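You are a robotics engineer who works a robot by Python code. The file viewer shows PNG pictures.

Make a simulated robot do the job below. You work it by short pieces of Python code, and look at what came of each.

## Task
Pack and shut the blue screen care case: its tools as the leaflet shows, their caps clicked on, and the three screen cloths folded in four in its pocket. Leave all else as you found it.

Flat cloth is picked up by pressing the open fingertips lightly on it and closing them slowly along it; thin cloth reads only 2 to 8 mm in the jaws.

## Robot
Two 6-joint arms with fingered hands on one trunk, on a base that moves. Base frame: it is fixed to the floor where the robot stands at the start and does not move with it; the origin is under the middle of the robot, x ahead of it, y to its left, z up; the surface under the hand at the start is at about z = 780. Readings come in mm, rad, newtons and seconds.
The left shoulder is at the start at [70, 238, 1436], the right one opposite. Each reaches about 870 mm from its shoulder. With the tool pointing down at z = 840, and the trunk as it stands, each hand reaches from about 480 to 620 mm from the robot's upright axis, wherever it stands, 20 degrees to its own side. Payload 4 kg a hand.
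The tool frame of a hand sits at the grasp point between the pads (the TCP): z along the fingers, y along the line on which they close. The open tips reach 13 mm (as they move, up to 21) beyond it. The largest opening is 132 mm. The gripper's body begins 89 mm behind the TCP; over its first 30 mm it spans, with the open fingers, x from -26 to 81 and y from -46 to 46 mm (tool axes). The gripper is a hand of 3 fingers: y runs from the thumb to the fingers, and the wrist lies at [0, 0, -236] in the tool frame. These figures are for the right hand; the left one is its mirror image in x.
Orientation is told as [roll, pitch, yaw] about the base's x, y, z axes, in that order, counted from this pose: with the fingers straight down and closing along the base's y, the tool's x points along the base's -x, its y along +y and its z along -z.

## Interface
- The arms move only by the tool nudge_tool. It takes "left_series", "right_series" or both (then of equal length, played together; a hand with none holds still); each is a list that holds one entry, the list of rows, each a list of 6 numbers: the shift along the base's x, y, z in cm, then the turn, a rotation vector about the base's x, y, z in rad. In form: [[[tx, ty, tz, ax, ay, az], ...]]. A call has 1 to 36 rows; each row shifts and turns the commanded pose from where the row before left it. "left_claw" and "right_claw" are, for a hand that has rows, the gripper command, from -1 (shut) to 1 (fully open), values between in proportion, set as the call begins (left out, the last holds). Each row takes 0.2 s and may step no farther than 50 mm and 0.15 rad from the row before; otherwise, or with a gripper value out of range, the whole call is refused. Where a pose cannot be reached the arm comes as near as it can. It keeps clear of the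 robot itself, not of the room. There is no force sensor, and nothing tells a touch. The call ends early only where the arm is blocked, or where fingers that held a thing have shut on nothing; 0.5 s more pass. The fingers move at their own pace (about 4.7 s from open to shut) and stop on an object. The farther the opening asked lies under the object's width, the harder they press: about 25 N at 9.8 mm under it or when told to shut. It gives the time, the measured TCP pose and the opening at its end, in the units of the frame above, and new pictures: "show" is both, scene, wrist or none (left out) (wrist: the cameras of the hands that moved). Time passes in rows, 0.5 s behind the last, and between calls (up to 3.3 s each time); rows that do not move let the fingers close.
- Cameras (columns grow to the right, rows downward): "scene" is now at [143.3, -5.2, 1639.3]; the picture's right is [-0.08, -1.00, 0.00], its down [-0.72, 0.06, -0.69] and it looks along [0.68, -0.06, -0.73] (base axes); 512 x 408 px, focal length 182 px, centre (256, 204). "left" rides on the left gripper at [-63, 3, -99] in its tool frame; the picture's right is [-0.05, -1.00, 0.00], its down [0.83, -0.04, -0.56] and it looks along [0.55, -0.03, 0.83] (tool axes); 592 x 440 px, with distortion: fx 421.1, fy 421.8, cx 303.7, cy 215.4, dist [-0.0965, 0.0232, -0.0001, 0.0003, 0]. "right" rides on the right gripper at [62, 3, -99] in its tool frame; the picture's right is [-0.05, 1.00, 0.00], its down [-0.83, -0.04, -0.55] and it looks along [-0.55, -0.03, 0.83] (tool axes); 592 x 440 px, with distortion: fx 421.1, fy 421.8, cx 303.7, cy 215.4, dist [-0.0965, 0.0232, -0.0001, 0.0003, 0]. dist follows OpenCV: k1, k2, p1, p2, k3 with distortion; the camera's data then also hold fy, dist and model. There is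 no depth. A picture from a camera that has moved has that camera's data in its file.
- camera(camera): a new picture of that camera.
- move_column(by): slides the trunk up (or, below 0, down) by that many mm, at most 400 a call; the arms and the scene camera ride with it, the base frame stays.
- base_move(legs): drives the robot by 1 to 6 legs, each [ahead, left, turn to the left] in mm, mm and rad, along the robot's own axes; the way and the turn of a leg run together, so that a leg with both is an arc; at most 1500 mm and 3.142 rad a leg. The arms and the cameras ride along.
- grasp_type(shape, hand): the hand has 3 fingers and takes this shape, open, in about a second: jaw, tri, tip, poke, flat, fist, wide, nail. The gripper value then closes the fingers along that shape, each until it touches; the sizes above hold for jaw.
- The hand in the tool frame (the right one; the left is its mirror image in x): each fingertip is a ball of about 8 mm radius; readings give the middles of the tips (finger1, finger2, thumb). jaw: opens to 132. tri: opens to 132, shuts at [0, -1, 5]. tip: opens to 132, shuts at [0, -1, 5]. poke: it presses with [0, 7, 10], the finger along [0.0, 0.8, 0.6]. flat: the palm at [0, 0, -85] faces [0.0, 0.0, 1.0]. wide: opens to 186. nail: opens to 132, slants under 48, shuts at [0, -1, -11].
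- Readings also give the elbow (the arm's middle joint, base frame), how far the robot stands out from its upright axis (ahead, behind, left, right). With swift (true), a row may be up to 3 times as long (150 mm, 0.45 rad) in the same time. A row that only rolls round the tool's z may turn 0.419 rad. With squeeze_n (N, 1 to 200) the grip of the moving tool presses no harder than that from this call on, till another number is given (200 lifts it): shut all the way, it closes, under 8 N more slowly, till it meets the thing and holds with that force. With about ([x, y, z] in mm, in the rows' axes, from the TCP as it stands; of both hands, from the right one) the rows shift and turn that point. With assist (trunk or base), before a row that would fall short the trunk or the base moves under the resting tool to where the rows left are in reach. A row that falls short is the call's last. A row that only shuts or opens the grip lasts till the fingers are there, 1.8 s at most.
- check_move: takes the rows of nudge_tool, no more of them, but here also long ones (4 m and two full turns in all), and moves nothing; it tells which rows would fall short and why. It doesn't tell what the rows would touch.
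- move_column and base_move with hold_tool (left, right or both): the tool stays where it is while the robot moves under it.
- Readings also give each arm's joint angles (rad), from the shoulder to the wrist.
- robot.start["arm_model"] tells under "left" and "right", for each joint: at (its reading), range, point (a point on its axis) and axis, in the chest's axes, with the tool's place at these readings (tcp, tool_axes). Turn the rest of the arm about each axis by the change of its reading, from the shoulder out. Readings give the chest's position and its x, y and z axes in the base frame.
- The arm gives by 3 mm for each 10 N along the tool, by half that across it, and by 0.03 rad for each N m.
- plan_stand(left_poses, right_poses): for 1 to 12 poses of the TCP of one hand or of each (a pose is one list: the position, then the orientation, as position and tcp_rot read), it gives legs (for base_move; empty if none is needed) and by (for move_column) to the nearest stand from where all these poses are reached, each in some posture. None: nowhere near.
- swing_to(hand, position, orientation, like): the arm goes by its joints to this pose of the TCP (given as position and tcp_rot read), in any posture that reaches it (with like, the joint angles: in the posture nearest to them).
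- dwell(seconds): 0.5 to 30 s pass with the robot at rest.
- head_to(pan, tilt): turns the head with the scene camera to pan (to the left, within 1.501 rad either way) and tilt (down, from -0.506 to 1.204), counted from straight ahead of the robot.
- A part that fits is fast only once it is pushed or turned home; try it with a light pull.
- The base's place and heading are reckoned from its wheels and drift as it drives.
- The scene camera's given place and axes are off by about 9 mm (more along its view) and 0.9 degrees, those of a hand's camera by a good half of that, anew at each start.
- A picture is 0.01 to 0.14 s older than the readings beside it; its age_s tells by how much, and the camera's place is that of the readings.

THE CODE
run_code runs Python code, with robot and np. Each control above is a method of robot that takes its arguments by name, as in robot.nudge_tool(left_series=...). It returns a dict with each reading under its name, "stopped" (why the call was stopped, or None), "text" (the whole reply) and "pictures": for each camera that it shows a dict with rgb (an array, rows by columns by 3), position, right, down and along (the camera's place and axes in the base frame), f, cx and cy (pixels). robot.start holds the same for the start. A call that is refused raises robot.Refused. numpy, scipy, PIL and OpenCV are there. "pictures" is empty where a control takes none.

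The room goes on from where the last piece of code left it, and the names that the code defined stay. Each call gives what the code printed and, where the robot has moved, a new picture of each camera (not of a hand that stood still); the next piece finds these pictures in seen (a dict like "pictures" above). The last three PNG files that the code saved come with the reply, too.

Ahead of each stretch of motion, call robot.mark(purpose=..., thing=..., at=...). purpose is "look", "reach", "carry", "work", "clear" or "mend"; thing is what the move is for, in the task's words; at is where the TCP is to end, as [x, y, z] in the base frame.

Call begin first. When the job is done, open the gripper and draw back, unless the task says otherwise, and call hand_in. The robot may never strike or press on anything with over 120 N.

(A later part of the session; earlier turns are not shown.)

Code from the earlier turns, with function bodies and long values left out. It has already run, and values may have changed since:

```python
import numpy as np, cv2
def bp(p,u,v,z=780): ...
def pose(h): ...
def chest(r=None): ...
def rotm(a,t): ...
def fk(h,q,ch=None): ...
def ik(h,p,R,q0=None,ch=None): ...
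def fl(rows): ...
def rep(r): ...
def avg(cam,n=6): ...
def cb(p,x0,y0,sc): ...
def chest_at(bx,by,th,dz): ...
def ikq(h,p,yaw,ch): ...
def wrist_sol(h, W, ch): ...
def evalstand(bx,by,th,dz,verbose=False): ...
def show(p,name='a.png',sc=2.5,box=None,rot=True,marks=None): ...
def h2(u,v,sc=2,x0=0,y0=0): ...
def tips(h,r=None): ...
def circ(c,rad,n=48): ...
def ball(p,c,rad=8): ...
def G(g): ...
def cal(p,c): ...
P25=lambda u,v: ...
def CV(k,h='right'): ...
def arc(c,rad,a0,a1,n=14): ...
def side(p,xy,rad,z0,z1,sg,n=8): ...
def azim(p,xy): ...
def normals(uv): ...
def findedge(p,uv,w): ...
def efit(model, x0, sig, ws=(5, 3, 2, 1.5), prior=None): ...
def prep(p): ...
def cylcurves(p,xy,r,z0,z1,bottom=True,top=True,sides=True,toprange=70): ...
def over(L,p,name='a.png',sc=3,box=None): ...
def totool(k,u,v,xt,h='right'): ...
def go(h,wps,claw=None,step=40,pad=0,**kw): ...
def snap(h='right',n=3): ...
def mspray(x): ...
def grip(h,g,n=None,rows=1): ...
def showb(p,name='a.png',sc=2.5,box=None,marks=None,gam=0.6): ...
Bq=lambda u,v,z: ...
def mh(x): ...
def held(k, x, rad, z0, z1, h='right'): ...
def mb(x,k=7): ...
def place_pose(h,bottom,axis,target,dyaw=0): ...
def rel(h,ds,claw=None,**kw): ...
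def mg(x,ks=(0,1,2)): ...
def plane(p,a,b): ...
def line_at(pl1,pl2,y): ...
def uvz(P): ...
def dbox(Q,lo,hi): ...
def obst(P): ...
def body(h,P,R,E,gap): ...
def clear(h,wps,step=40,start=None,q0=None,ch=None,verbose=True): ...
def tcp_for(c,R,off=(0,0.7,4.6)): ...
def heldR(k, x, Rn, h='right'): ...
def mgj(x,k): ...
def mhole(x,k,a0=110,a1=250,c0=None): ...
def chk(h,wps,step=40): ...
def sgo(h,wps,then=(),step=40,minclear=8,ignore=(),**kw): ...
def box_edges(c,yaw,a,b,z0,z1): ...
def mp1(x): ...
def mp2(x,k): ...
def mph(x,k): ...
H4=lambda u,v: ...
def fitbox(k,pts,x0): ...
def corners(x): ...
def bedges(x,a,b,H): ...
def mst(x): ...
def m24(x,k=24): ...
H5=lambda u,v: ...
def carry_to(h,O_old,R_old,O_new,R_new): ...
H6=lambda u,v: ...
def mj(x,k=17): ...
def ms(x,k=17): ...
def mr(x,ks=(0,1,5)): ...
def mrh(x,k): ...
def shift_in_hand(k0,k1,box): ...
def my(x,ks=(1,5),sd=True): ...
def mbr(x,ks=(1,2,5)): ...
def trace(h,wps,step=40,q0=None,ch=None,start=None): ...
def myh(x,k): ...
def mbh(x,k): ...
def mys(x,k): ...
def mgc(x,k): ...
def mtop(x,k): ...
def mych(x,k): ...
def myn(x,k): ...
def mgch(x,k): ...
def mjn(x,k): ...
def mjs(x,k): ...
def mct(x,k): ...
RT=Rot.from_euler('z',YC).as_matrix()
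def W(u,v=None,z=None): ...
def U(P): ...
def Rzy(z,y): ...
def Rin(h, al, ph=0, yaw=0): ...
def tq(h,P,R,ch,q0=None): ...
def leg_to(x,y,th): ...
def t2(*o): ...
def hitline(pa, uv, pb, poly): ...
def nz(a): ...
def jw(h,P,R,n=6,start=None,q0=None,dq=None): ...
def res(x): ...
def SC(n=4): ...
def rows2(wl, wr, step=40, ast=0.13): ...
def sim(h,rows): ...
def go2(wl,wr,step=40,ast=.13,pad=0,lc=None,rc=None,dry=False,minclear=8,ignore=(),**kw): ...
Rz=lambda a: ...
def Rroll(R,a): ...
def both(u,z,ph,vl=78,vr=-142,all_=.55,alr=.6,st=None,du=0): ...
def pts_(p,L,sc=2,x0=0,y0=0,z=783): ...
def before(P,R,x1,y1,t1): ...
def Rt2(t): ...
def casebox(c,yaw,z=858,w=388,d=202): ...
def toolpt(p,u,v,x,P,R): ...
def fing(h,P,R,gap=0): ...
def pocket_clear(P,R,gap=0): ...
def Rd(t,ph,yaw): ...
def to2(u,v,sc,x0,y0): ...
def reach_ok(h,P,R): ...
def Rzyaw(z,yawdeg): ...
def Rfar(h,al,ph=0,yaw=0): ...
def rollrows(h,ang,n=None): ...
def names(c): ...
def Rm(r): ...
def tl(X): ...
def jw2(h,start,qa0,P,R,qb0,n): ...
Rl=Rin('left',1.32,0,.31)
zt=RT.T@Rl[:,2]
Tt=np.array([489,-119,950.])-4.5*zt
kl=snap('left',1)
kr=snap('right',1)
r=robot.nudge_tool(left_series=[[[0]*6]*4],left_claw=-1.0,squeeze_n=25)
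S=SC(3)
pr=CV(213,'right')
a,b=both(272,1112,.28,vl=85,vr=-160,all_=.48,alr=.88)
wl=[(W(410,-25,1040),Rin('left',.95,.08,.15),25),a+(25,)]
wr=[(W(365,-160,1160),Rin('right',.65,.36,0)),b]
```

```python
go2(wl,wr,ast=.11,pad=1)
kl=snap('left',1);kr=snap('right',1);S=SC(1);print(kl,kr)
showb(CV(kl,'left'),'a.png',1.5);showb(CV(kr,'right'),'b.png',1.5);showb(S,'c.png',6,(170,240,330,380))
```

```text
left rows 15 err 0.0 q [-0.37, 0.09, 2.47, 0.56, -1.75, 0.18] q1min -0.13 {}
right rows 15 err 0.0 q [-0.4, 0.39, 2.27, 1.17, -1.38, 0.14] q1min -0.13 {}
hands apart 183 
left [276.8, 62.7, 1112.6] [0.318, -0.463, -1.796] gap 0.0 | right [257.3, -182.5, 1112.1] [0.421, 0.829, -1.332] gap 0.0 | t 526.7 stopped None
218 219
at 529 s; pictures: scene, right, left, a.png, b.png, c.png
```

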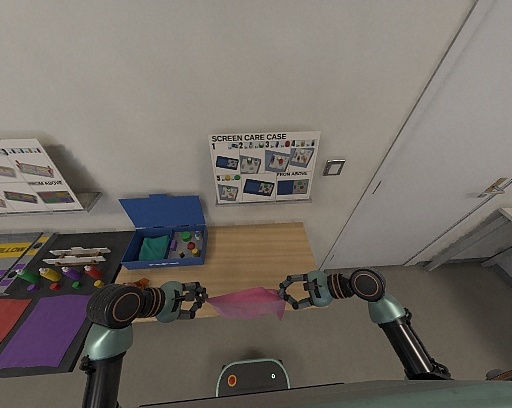

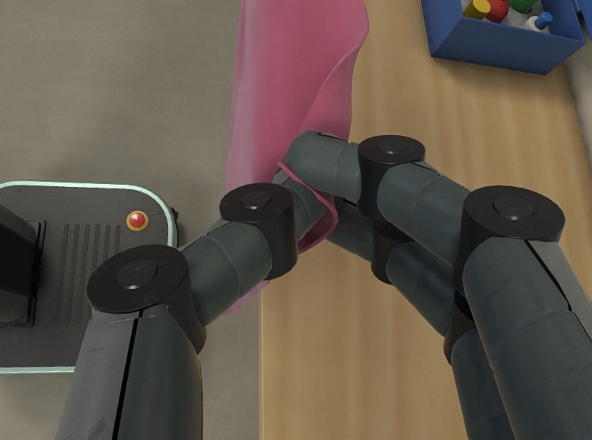

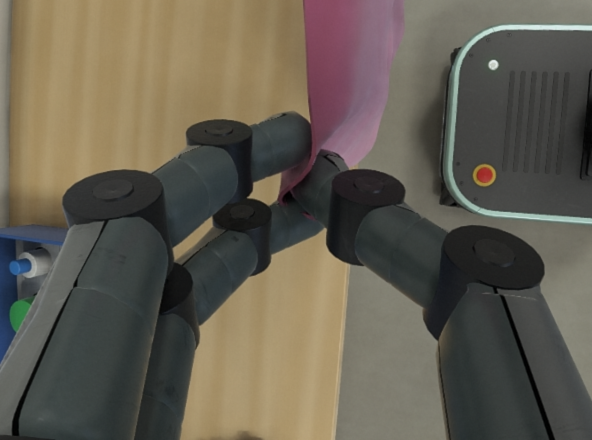

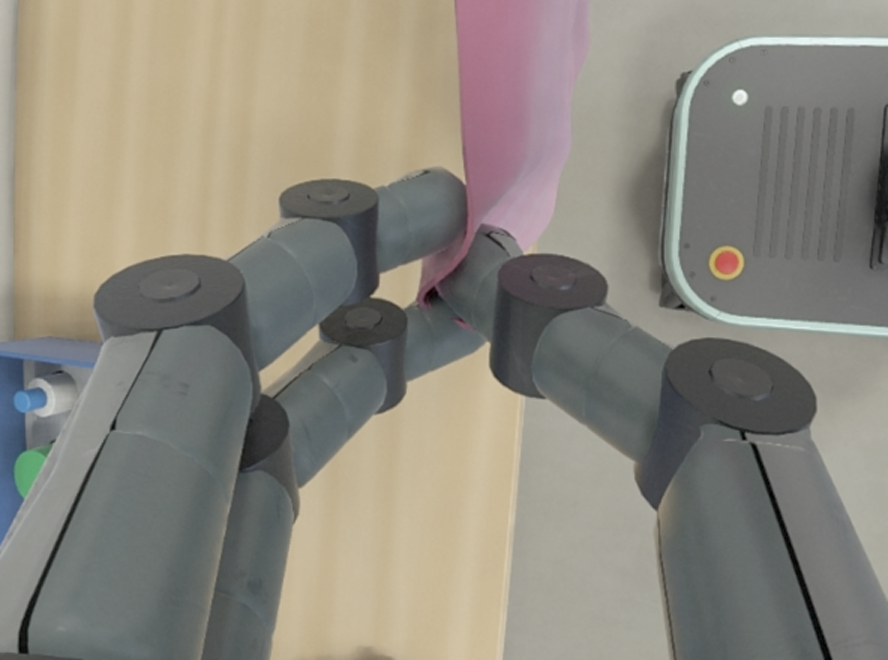

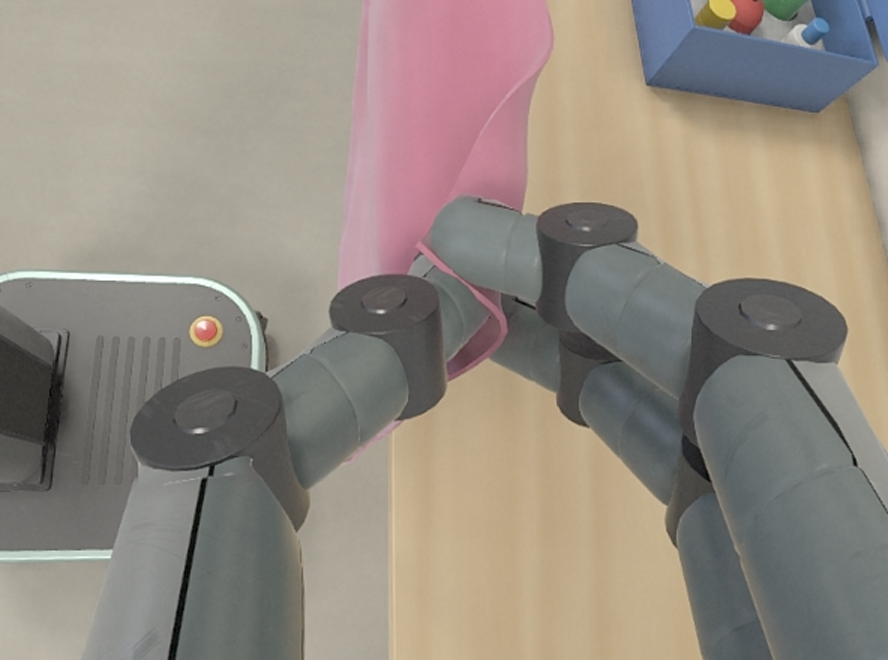

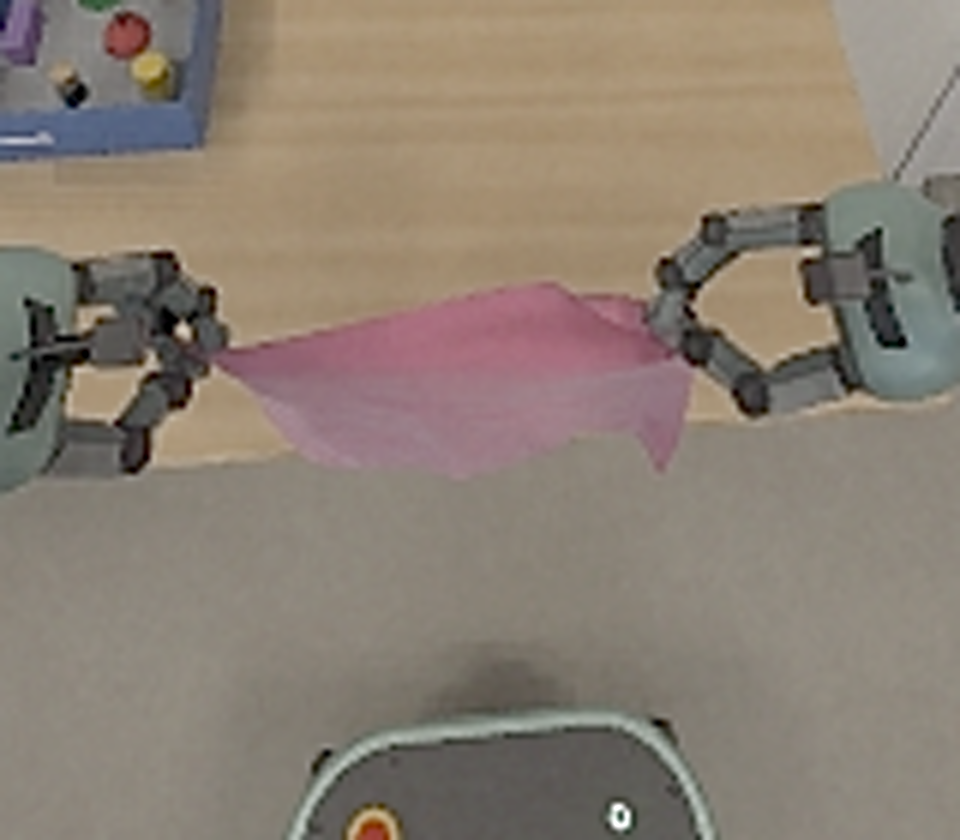

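```python
robot.mark(purpose='work',thing='pink screen cloth: draw it flat onto the table',at=W(575,83,836).tolist())
r=robot.move_column(by=-75);rep(r)
path=[(274,985,.3,22,.9),(330,940,.25,25,.95),(400,900,.2,25,.95),(470,866,.25,25,.85),(535,845,.38,22,.72),(575,836,.5,15,.68)]
wl=[];wr=[]
for u,z,ph,st,ar in path:
    a,b=both(u,z,ph,vl=83,vr=-158,all_=.48,alr=ar,st=st);wl.append(a);wr.append(b)
go2(wl,wr,ast=.1)
kl=snap('left',1);kr=snap('right',1);S=SC(3);print(kl,kr)
showb(CV(kl,'left'),'a.png',1.5);showb(CV(kr,'right'),'b.png',1.5);showb(S,'c.png',9,(185,225,305,325))
```

```text
left [277.4, 62.7, 1037.7] [0.318, -0.463, -1.796] gap 0.0 | right [257.2, -182.5, 1037.8] [0.422, 0.829, -1.332] gap 0.0 | t 531.1 stopped None
left rows 21 err 0.0 q [0.46, 0.01, 0.82, 0.66, -0.89, -0.45] q1min 0.01 {}
right rows 21 err 0.0 q [0.62, 0.03, 0.46, 0.99, -0.89, -0.78] q1min 0.03 {}
hands apart 212 
left [579.3, 36.7, 835.5] [0.551, -0.417, -1.895] gap 0.0 | right [560.2, -204.2, 835.4] [0.614, 0.581, -1.279] gap 0.0 | t 536.3 stopped None
220 221
at 536 s; pictures: scene, right, left, a.png, b.png, c.png
```

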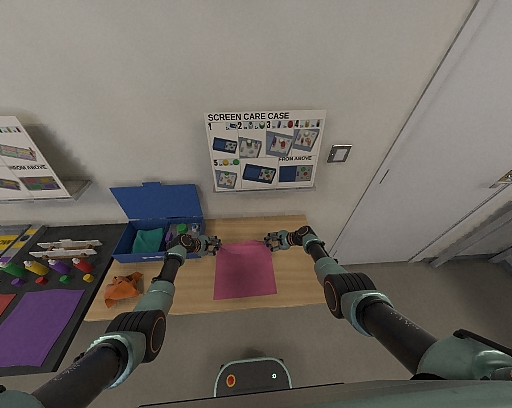

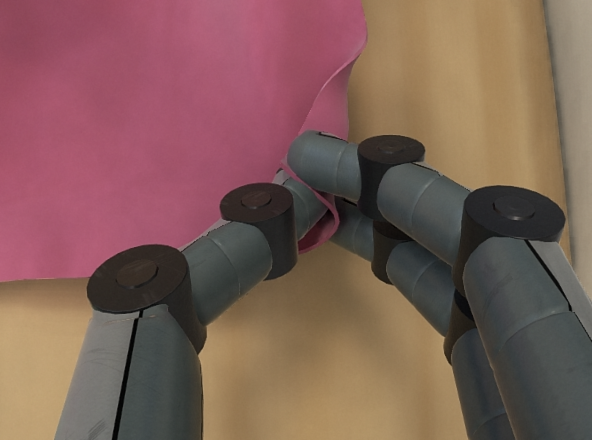

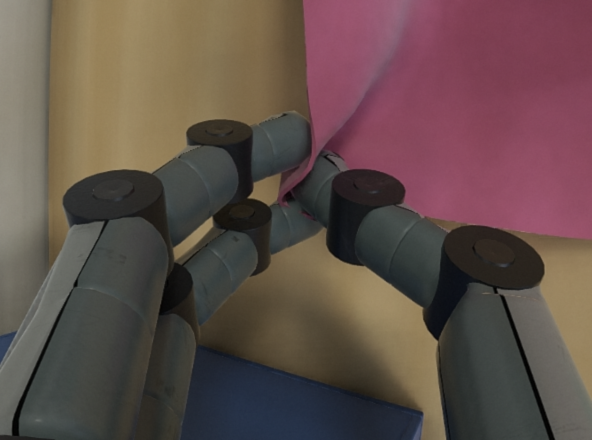

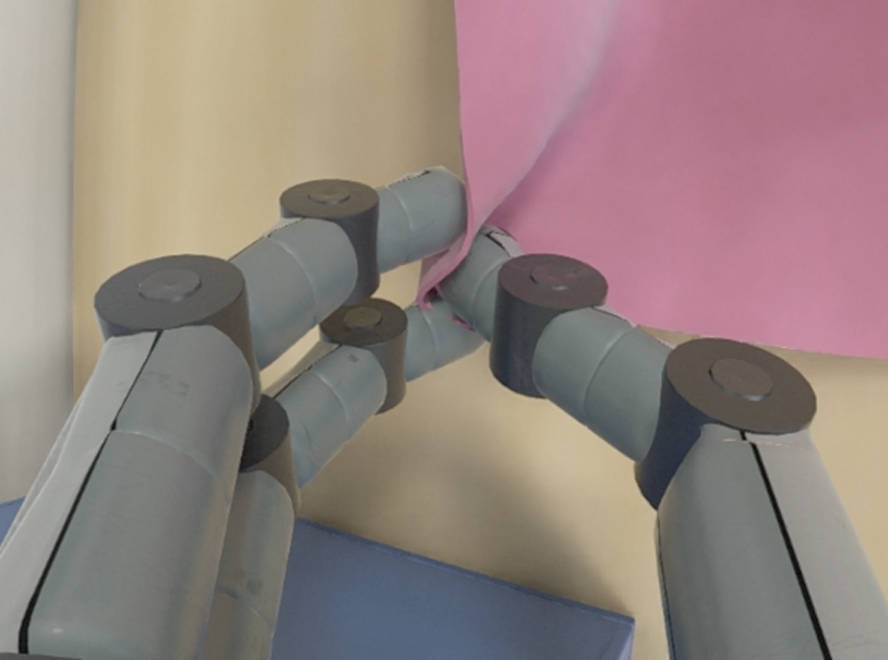

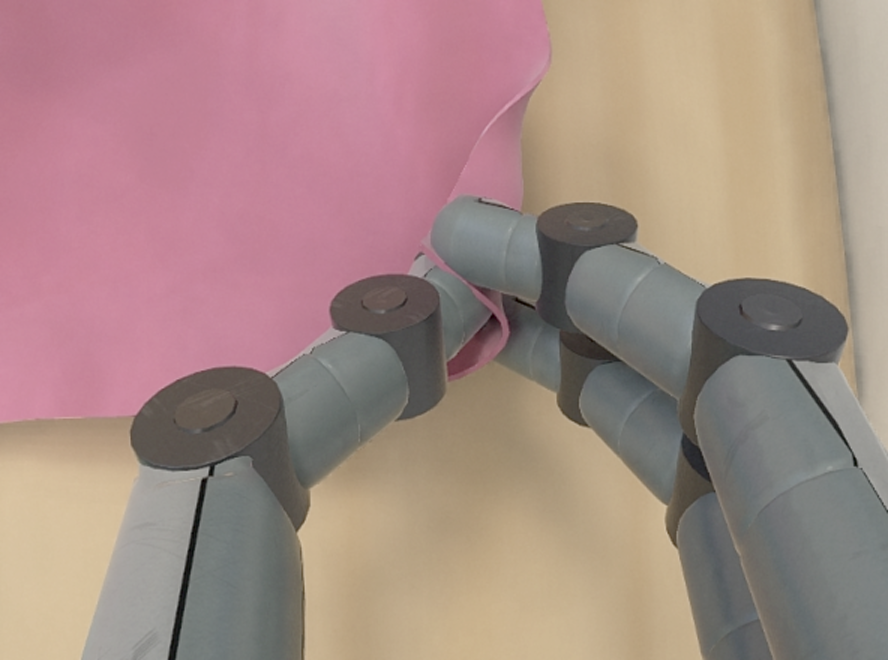

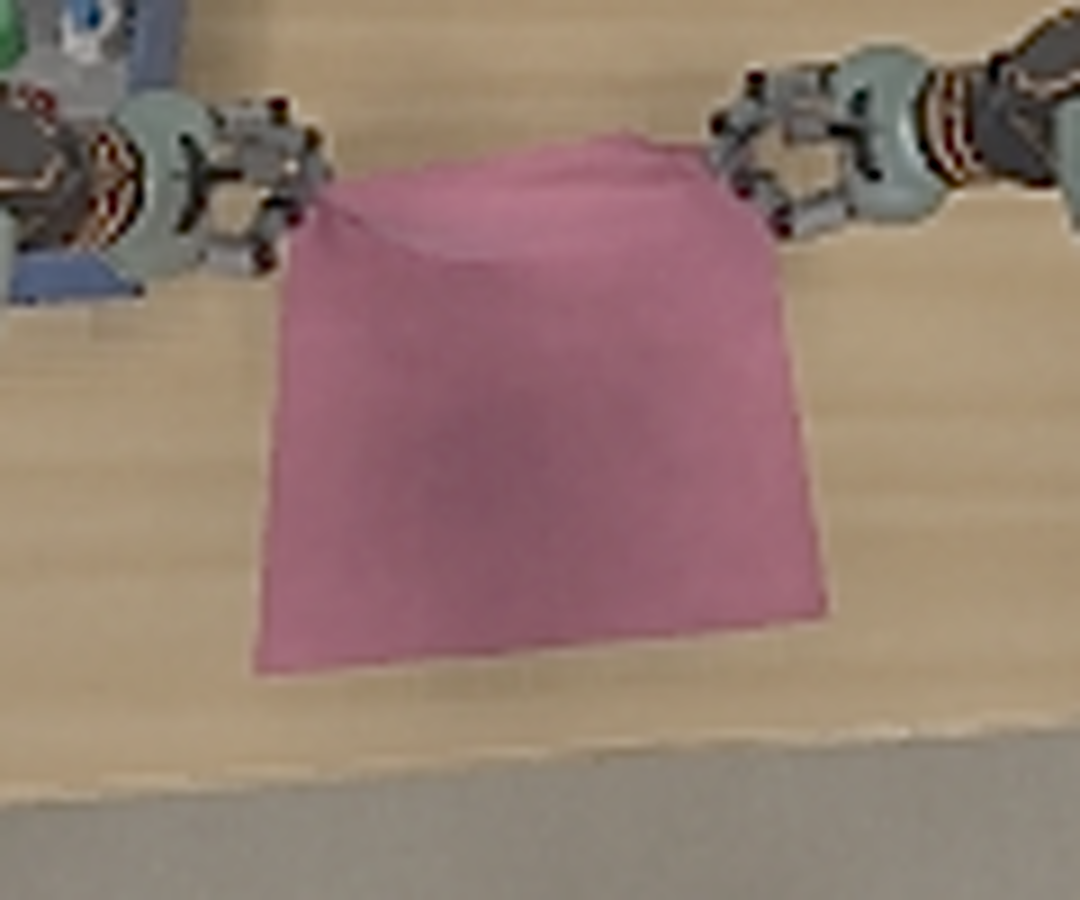

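```python
pts_(S,dict(NL=(252,676),NR=(830,616),L=(280,300),R=(785,300),edge=(540,755)),9,185,225,781)
pl=CV(220,'left');pr=CV(221,'right')
pts_(pl,dict(e1=(886,358),e2=(650,327)),1.5,0,0,781);pts_(pr,dict(e1=(2,423),e2=(130,415)),1.5,0,0,781)
```

```text
NL [348.  99.]; NR [ 351. -178.]; L [540.  99.]; R [ 517. -180.]; edge [303. -35.]; 
e1 [495.  96.]; e2 [547.  94.]; 
e1 [ 488. -178.]; e2 [ 513. -178.];
at 536 s; pictures: none, as the robot has not moved
```

```python
robot.mark(purpose='work',thing='pink screen cloth: first fold',at=W(366,88,807).tolist())
path=[(530,876,.4,22,85,-159,-2),(448,892,.35,25,87,-160,-6),(411,852,.55,20,88,-161,-9),(378,807,.8,14,88,-161,-12)]
wl=[];wr=[]
for u,z,ph,st,vl,vr,du in path:
    a,b=both(u,z,ph,vl=vl,vr=vr,all_=.5,alr=.68,st=st,du=du);wl.append(a);wr.append(b)
go2(wl,wr,ast=.1,pad=0,minclear=2)
kl=snap('left',1);kr=snap('right',1);S=SC(3);print(kl,kr)
showb(CV(kl,'left'),'a.png',2);showb(CV(kr,'right'),'b.png',2);showb(S,'c.png',12,(200,255,292,315))
```

```text
left rows 15 err 0.0 q [-0.33, 0.04, 1.5, 1.03, -0.61, -0.89] q1min 0.02 {'table': (7, 14, 8)}
right rows 15 err 0.0 q [-0.22, 0.05, 1.35, 1.23, -0.76, -1.07] q1min 0.03 {'table': (4, 14, 8)}
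hands apart 214 
left [372.4, 58.2, 807.4] [0.861, -0.339, -2.021] gap 0.0 | right [363.5, -190.7, 807.4] [0.927, 0.461, -1.126] gap 0.0 | t 540.6 stopped None
222 223
at 541 s; pictures: scene, right, left, a.png, b.png, c.png
```

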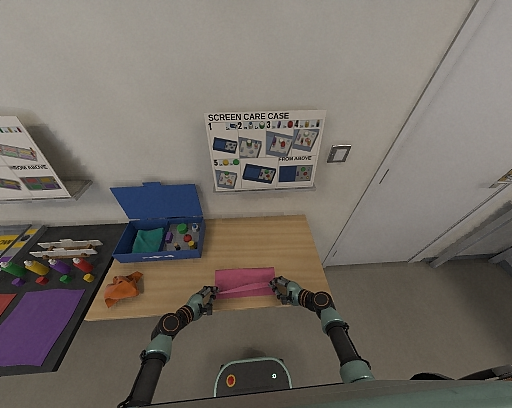

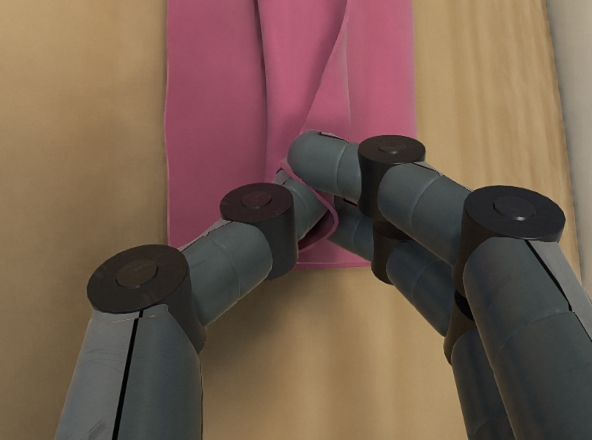

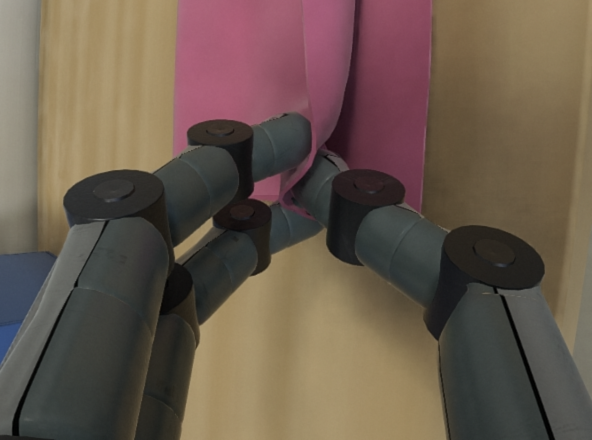

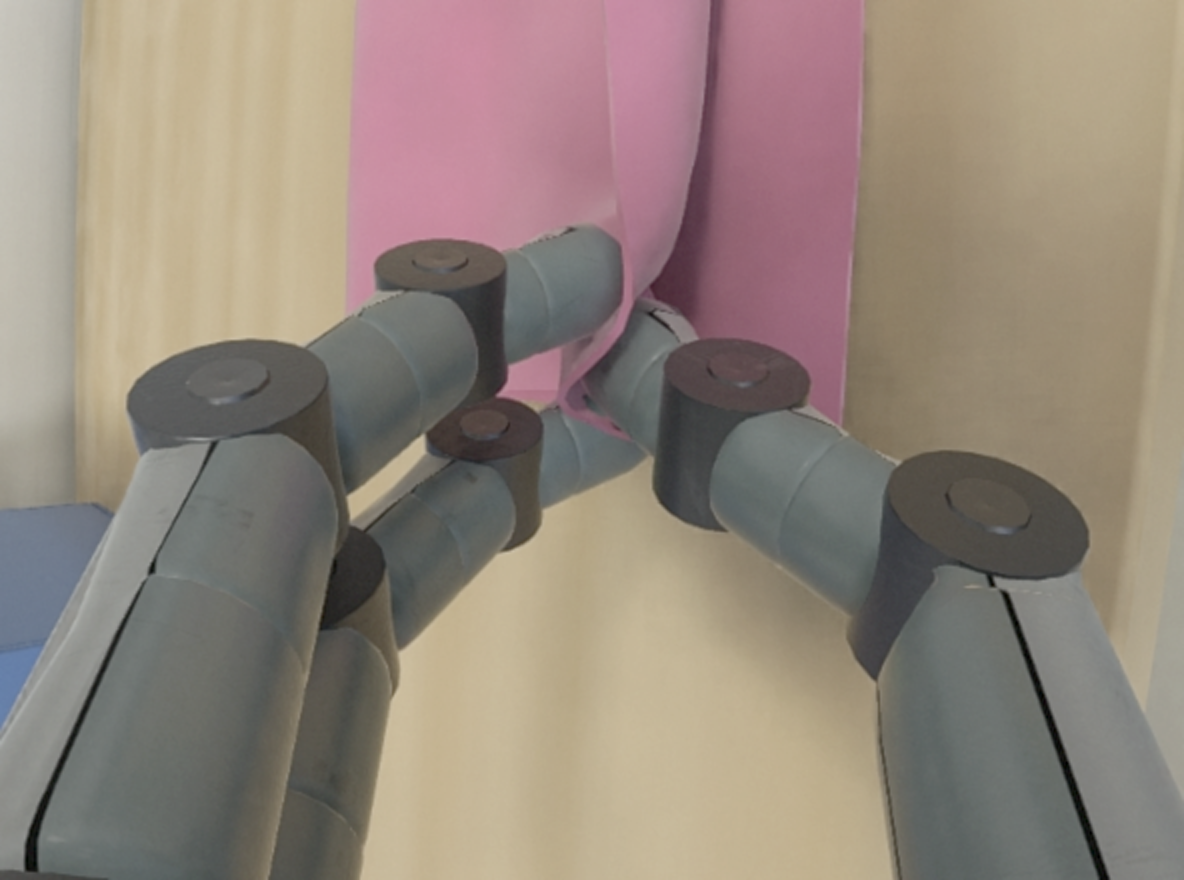

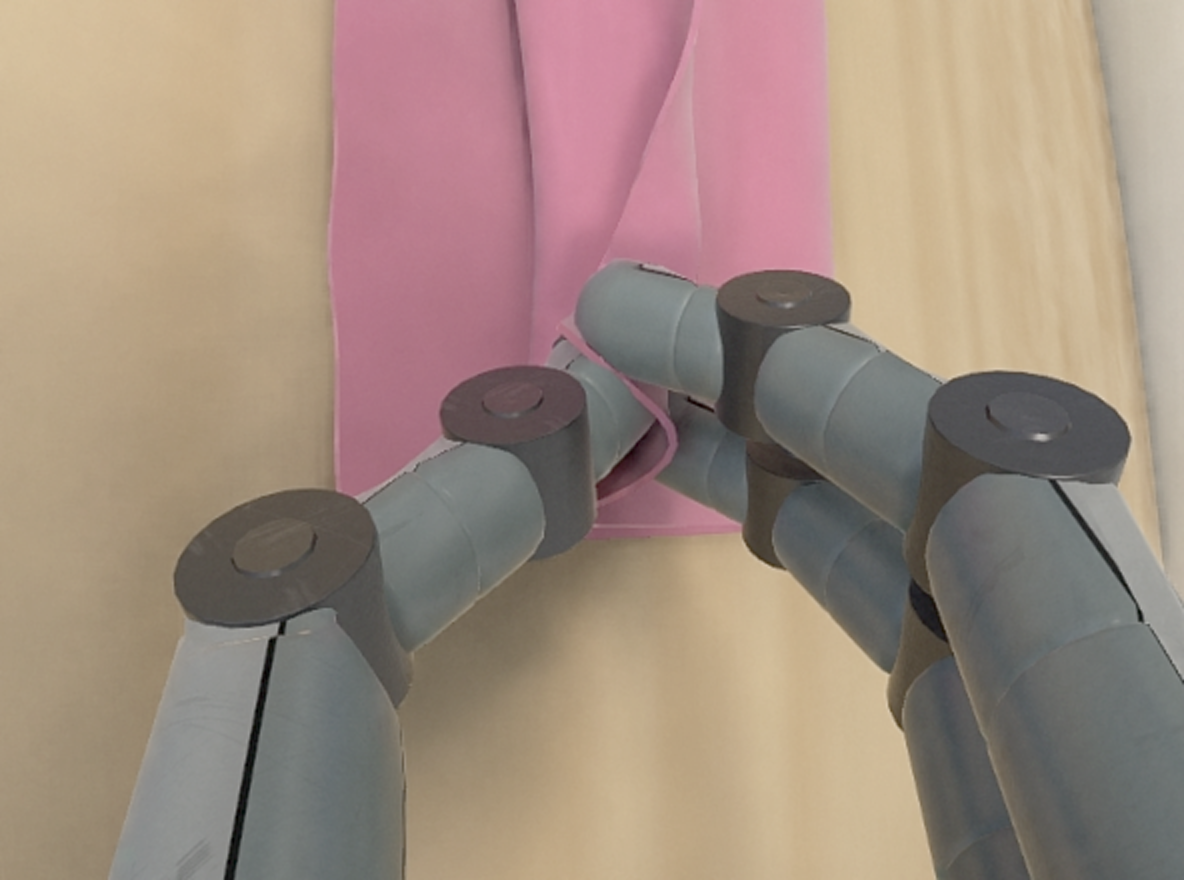

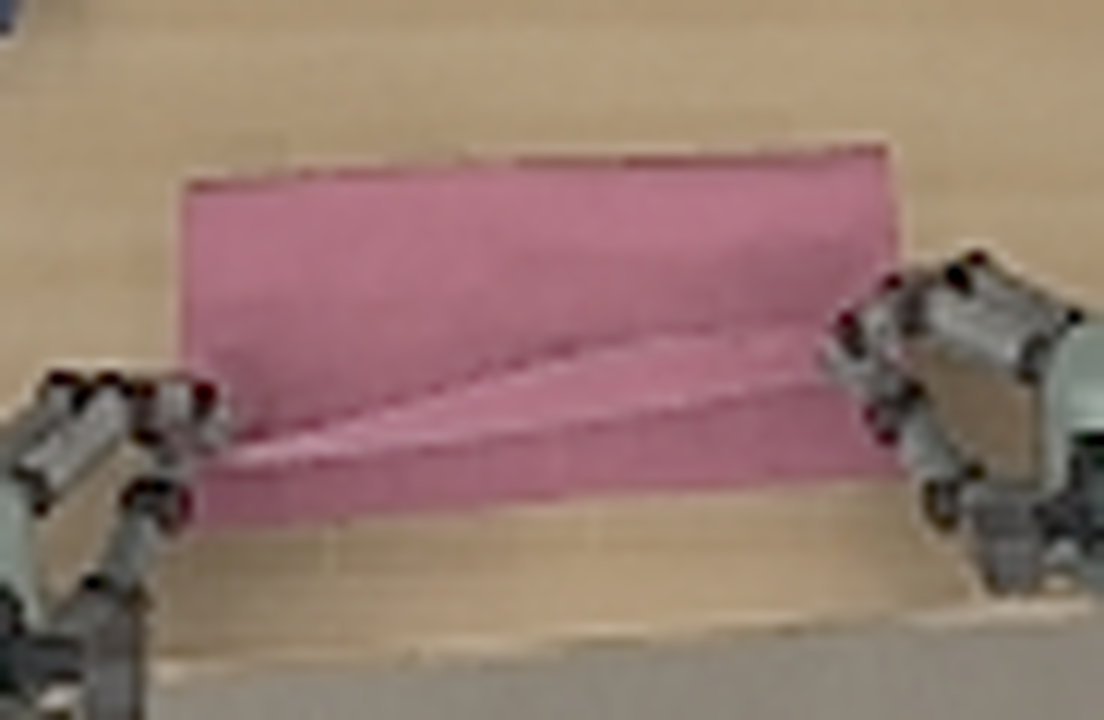

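```python
wl=[(W(366,91,816),Rin('left',.42,.85),4)];wr=[(W(376,-166,818),Rin('right',1.25,.7))]
go2(wl,wr,ast=.09,minclear=1,dry=True)
```

```text
left rows 7 err 0.0 q [-0.38, 0.0, 1.56, 0.94, -0.53, -0.86] q1min 0.0 {'table': (9, 0, 8)}
right rows 7 err 0.0 q [0.31, 0.16, 0.44, 1.62, -1.4, -1.52] q1min 0.08 {'table': (4, 6, 8)}
hands apart 232
at 541 s; pictures: scene
```

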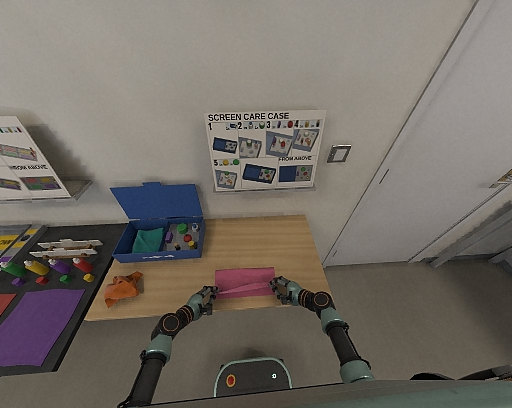

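```python
wl=[(W(366,91,817),Rin('left',.42,.85),4)];wr=[(W(376,-166,821),Rin('right',1.22,.7))]
go2(wl,wr,ast=.09,minclear=1)
kl=snap('left',1);kr=snap('right',1);S=SC(3);print(kl,kr)
showb(CV(kl,'left'),'a.png',1.5);showb(CV(kr,'right'),'b.png',1.5);showb(S,'c.png',12,(200,255,292,315))
```

```text
left rows 7 err 0.0 q [-0.38, 0.0, 1.56, 0.94, -0.53, -0.86] q1min 0.0 {'table': (9, 0, 8)}
right rows 7 err 0.0 q [0.22, 0.17, 0.61, 1.61, -1.36, -1.42] q1min 0.08 {'table': (5, 0, 8)}
hands apart 232 
left [372.0, 60.7, 817.0] [0.897, -0.274, -1.977] gap 0.0 | right [361.2, -195.3, 820.6] [1.178, 0.801, -0.597] gap 0.0 | t 542.6 stopped None
224 225
at 543 s; pictures: scene, right, left, a.png, b.png, c.png
```

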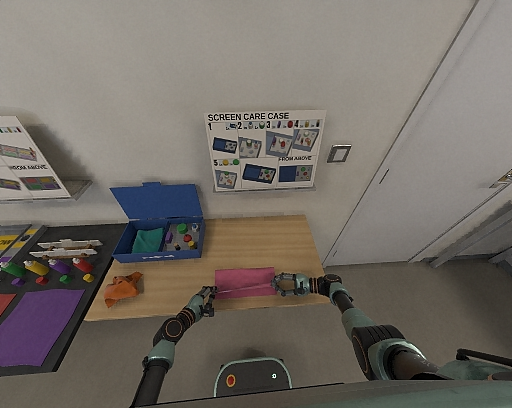

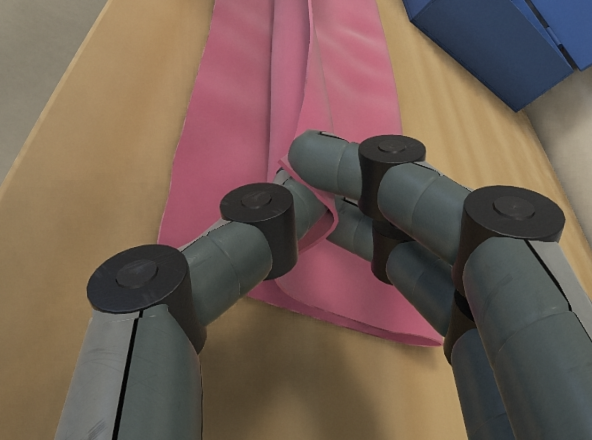

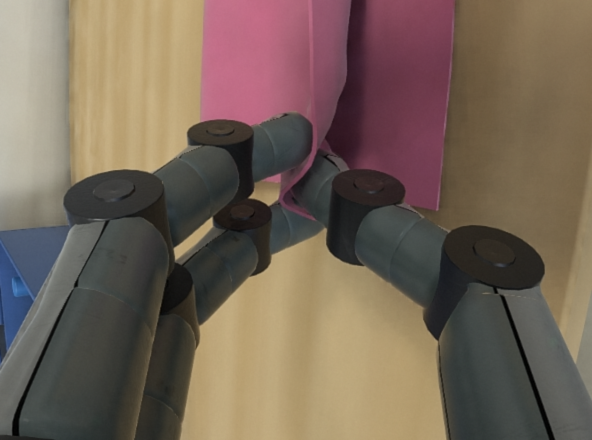

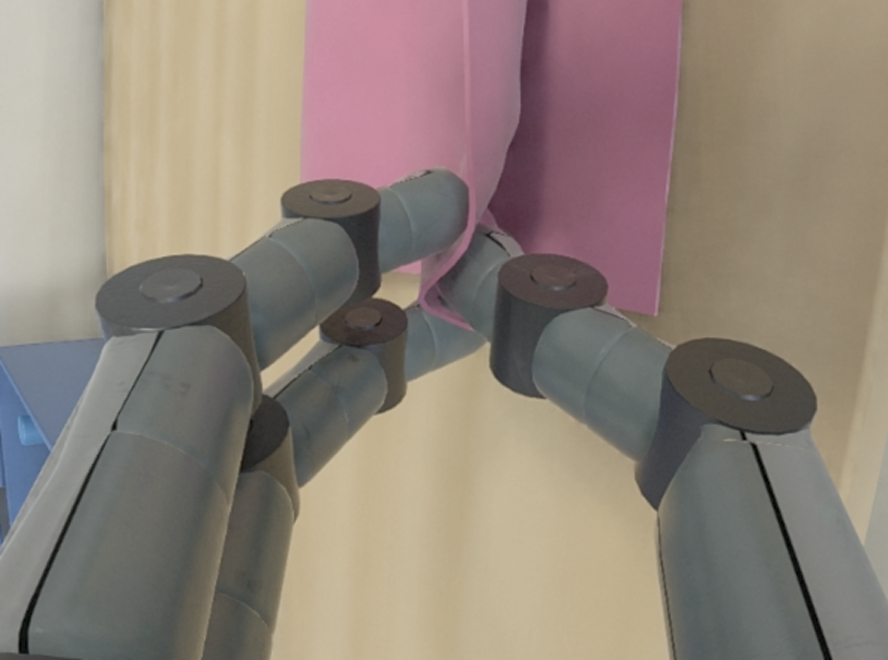

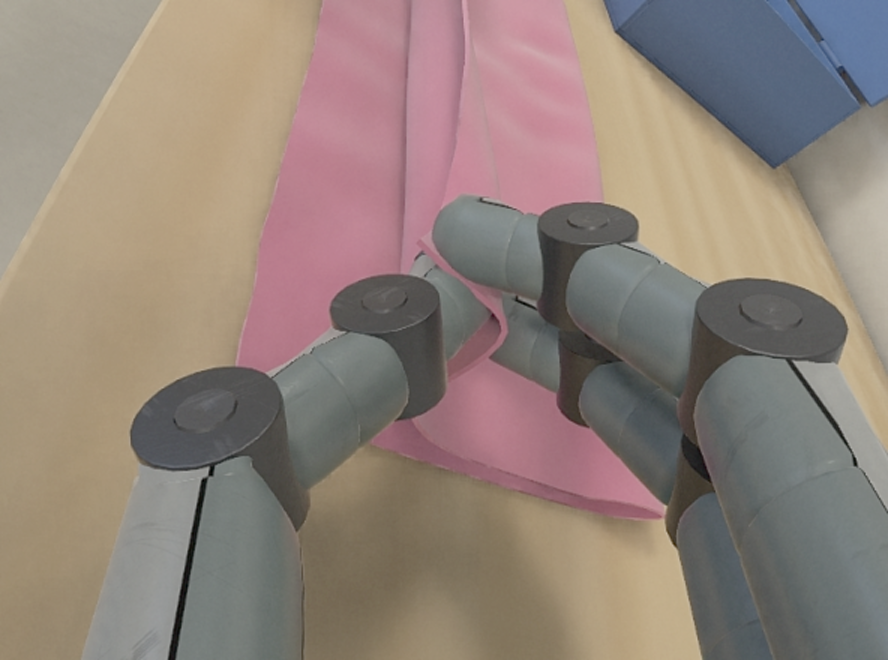

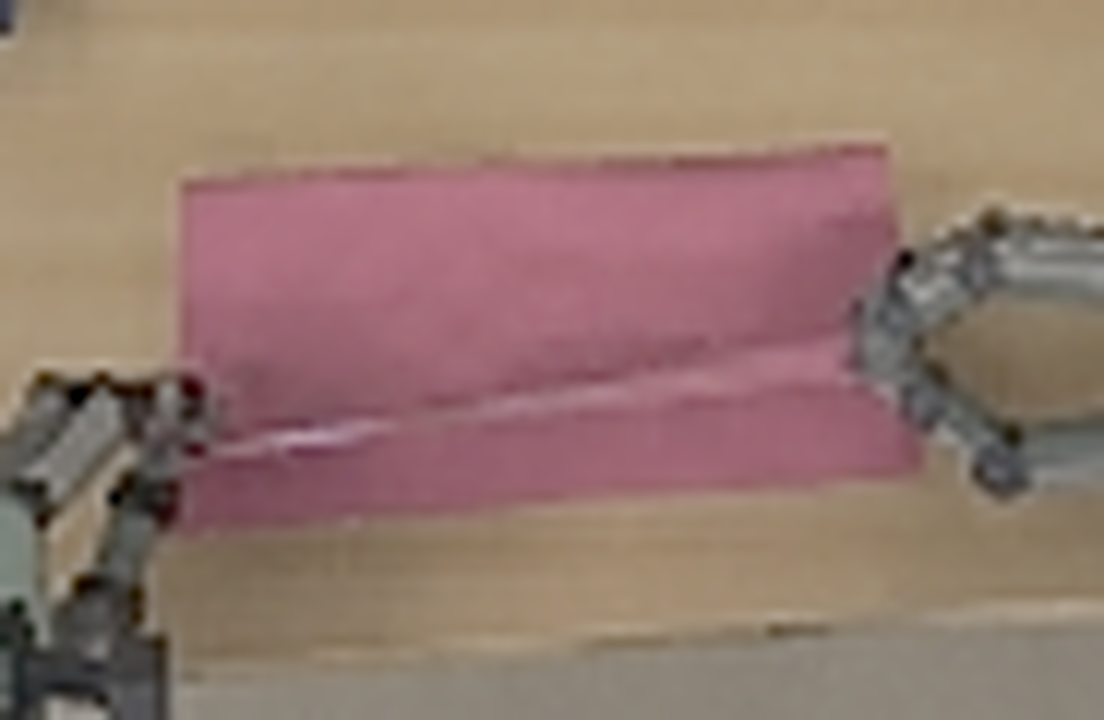

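```python
pts_(S,dict(FL=(182,183),FM=(540,163),FR=(887,146)),12,200,255,786)
pts_(S,dict(HL=(185,533),HM=(550,502),HR=(920,470)),12,200,255,781)
pl=CV(224,'left');pr=CV(225,'right')
pts_(pl,dict(NL=(657,316),hem2=(682,3)),1.5,0,0,781);pts_(pl,dict(f1=(302,200),f2=(306,5)),1.5,0,0,786)
pts_(pr,dict(hem1=(237,362),hem2=(322,3),side=(372,447)),1.5,0,0,781);pts_(pr,dict(FR=(666,515),f1=(603,200),f2=(565,5)),1.5,0,0,786)
```

```text
FL [476.  98.]; FM [472. -43.]; FR [ 468. -181.]; 
HL [349.  89.]; HM [348. -41.]; HR [ 347. -175.]; 
NL [343.  96.]; hem2 [343.  34.]; 
f1 [481.  74.]; f2 [481.   8.]; 
hem1 [ 342. -171.]; hem2 [343. -26.]; side [ 374. -181.]; 
FR [ 469. -179.]; f1 [472. -47.]; f2 [482. 129.];
at 543 s; pictures: none, as the robot has not moved
```

```python
Rl=Rin('left',.45,.85);Rr=Rin('right',1.0,.72)
go2([(W(362,90,809),Rl,6)],[(W(359,-166,813),Rr)],ast=.09,minclear=1)
robot.mark(purpose='clear',thing='pink screen cloth: let go of the first fold',at=W(325,135,865).tolist())
wl=[(W(362,92,810),Rl,.55),(W(349,108,811),Rl,7),(W(332,130,822),Rl,14),(W(330,140,868),Rin('left',.36,.6),25)]
wr=[(W(359,-168,815),Rr),(W(349,-187,817),Rr),(W(336,-214,828),Rr),(W(325,-235,880),Rin('right',.8,.62))]
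go2(wl,wr,ast=.13,lc=G(22),rc=G(22),minclear=-2)
S=SC(3);showb(S,'c.png',12,(200,255,292,315))
```

```text
left rows 4 err 0.0 q [-0.37, 0.02, 1.52, 1.04, -0.53, -0.95] q1min 0.01 {'table': (6, 3, 8)}
right rows 4 err 0.0 q [-0.07, 0.15, 1.09, 1.52, -1.1, -1.22] q1min 0.15 {'table': (6, 3, 8)}
hands apart 261 
left [368.2, 60.0, 809.5] [0.899, -0.293, -1.997] gap 0.0 | right [344.9, -194.4, 813.0] [1.024, 0.688, -0.85] gap 0.0 | t 544.0 stopped None
left rows 16 err 0.0 q [-0.47, 0.15, 1.92, 0.57, -0.88, -0.24] q1min 0.02 {'table': (7, 0, 8)}
right rows 16 err 0.0 q [-0.37, 0.37, 1.68, 1.38, -0.97, -0.7] q1min 0.16 {'table': (6, 0, 8)}
hands apart 262 
left [339.7, 112.8, 868.1] [0.637, -0.291, -1.862] gap 21.8 | right [304.5, -261.1, 879.6] [0.798, 0.616, -1.114] gap 21.8 | t 548.5 stopped None
at 548 s; pictures: scene, right, left, c.png
```

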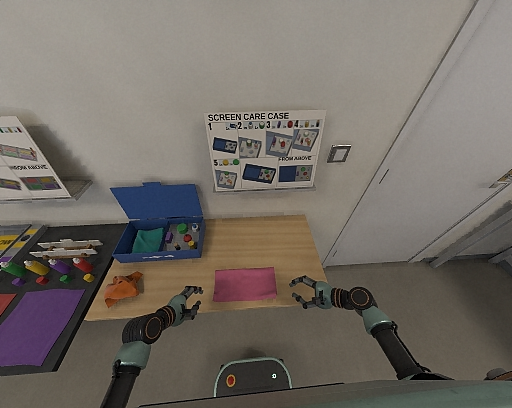

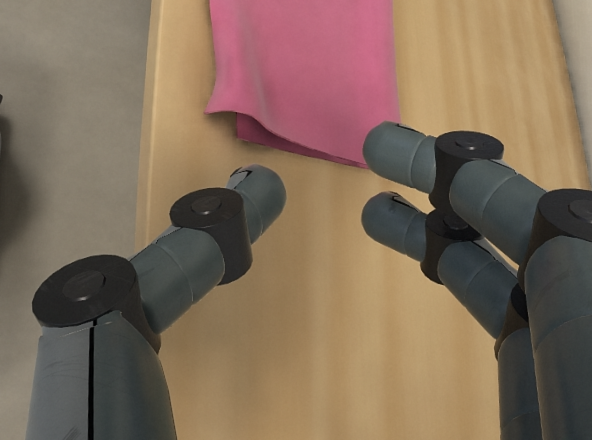

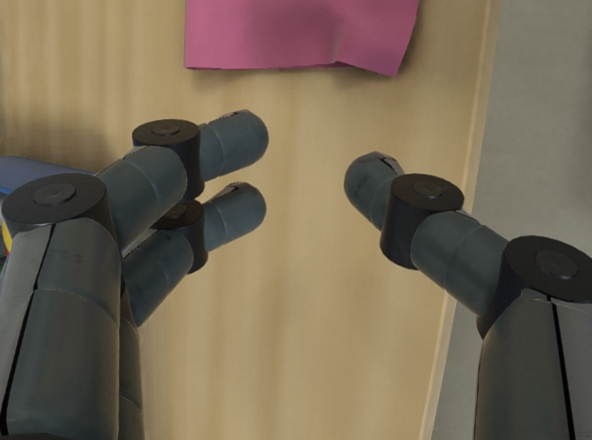

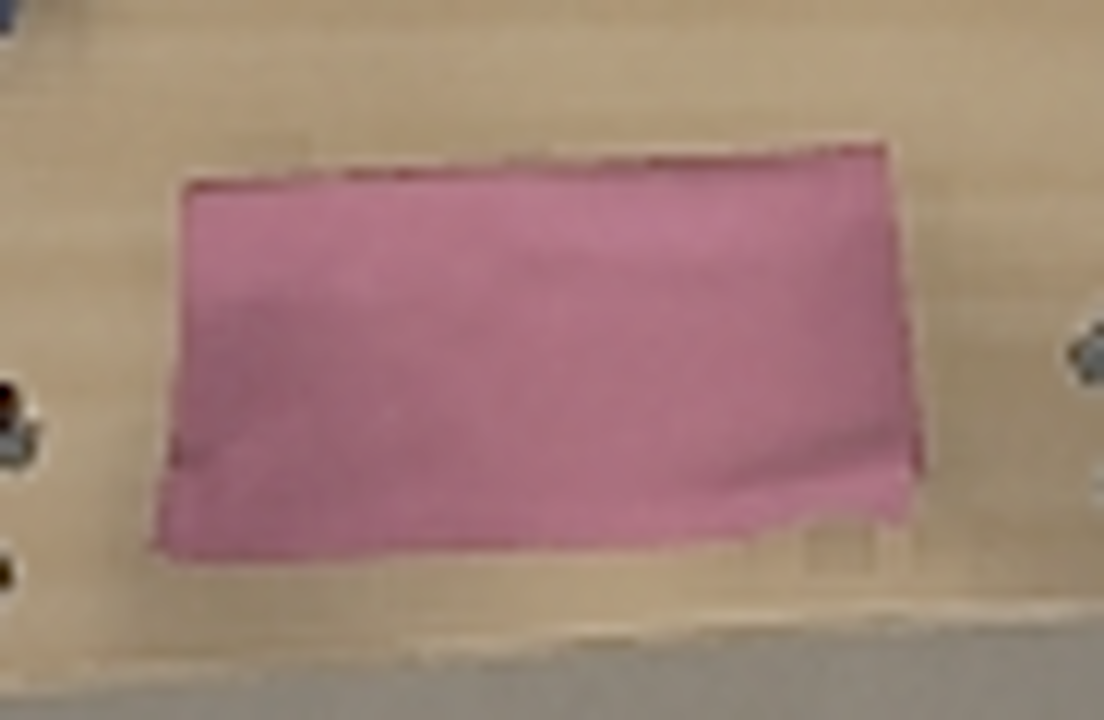

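```python
kl=snap('left',3);kr=snap('right',3);pl=CV(kl,'left');pr=CV(kr,'right');print(kl,kr)
pts_(pl,dict(top=(397,76),fold=(185,68),mid=(335,65)),1,0,0,783)
pts_(pr,dict(top=(205,112),bot=(237,139),fold=(363,168)),1,0,0,783)
pts_(S,dict(TL=(150,556),TM=(550,548),TR=(905,527),BR=(922,472),FL=(183,183),FR=(887,146)),12,200,255,784)
showb(pl,'a.png',4,(170,0,440,100),gam=.5);showb(pr,'b.png',5,(190,40,400,190),gam=.5)
```

```text
226 227
top [338. 100.]; fold [477.  93.]; mid [370.  94.]; 
top [ 324. -168.]; bot [ 342. -179.]; fold [ 428. -183.]; 
TL [341. 100.]; TM [332. -40.]; TR [ 328. -166.]; BR [ 345. -175.]; FL [476.  98.]; FR [ 468. -181.];
at 548 s; pictures: a.png, b.png
```

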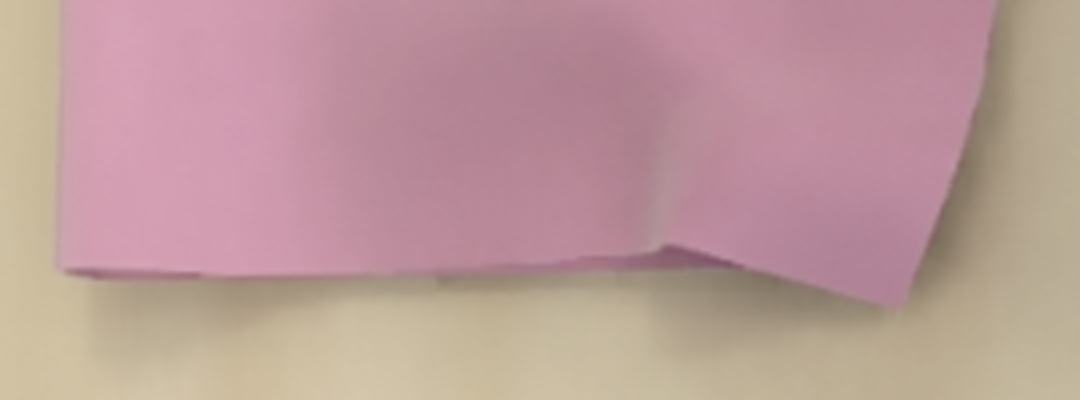

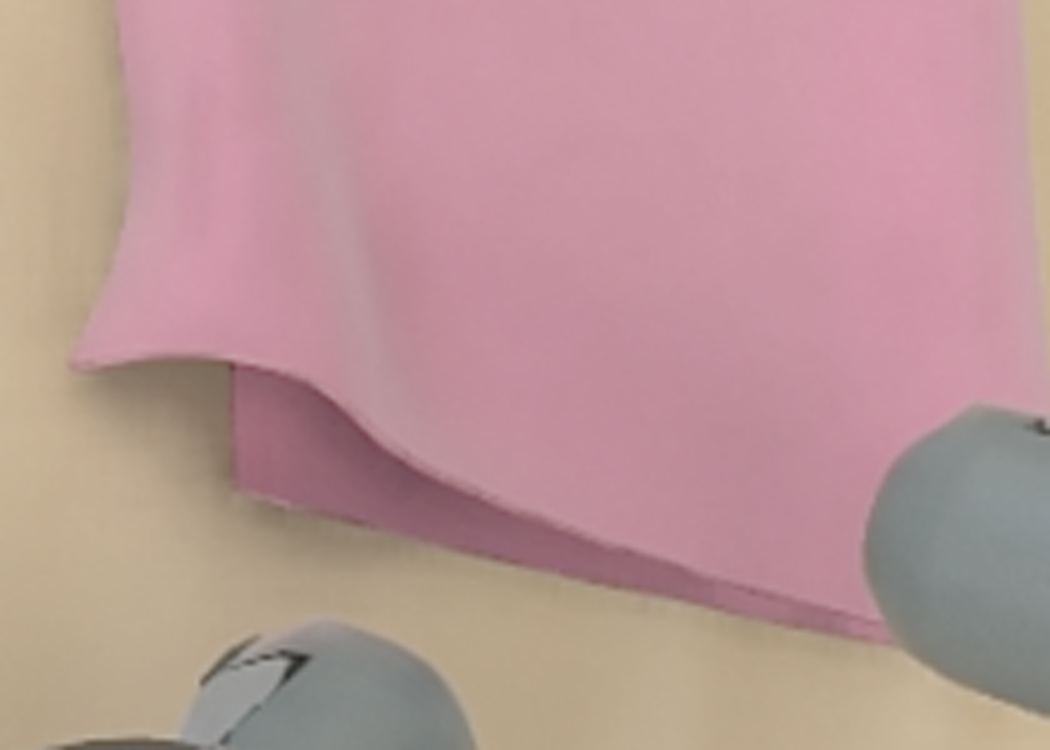

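```python
import cv2
S=SC(10);showb(S,'c.png',20,(122,220,176,262),gam=.55)
def footprint(p,mask,z):
    ys,xs_=np.nonzero(mask);X=np.array([U(bp(p,x_,y_,z))[:2] for x_,y_ in zip(xs_,ys)],np.float32)
    h=cv2.convexHull(X);rc=cv2.minAreaRect(X);return round(cv2.contourArea(h)/274**2,3),np.round(rc[0]),np.round(rc[1]),round(rc[2])
im=cv2.resize(S['rgb'][220:262,122:176].astype(np.float32),None,fx=4,fy=4,interpolation=cv2.INTER_CUBIC)
m_=(im[...,1]>1.5*im[...,0])&(im[...,1]>im[...,2]*.98)&(im[...,1]>35)
ys,xs_=np.nonzero(m_);X=np.array([U(bp(S,122+(x_+.5)/4-.5,220+(y_+.5)/4-.5,792))[:2] for x_,y_ in zip(xs_,ys)],np.float32)
h_=cv2.convexHull(X);print(cv2.contourArea(h_)/274**2,cv2.minAreaRect(X),X.min(0),X.max(0))
for k in (126,131):
    p_=CV(k,'left');im=p_['rgb'].astype(float);m2=(im[...,1]>1.4*im[...,0])&(im[...,1]>im[...,2]*.98)&(im[...,1]>35)
    ys,xs_=np.nonzero(m2[::3,::3]);X2=np.array([U(bp(p_,x_*3,y_*3,790))[:2] for x_,y_ in zip(xs_,ys)]);print(k,X2.min(0).round(),X2.max(0).round())
pts_(CV(131,'left'),dict(T1=(870,416),T2=(950,200),T3=(1014,242),F=(190,395)),3,60,0,788)
```

```text
0.24345787648886452 ((669.6007080078125, 465.4569091796875), (141.42144775390625, 138.2331085205078), 2.4146859645843506) [600.9 397.1] [742.2 536.8]
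126 [582. 369.] [698. 530.]
131 [589. 366.] [663. 526.]
T1 [586. 388.]; T2 [629. 378.]; T3 [622. 364.]; F [591. 518.];
at 548 s; pictures: c.png
```

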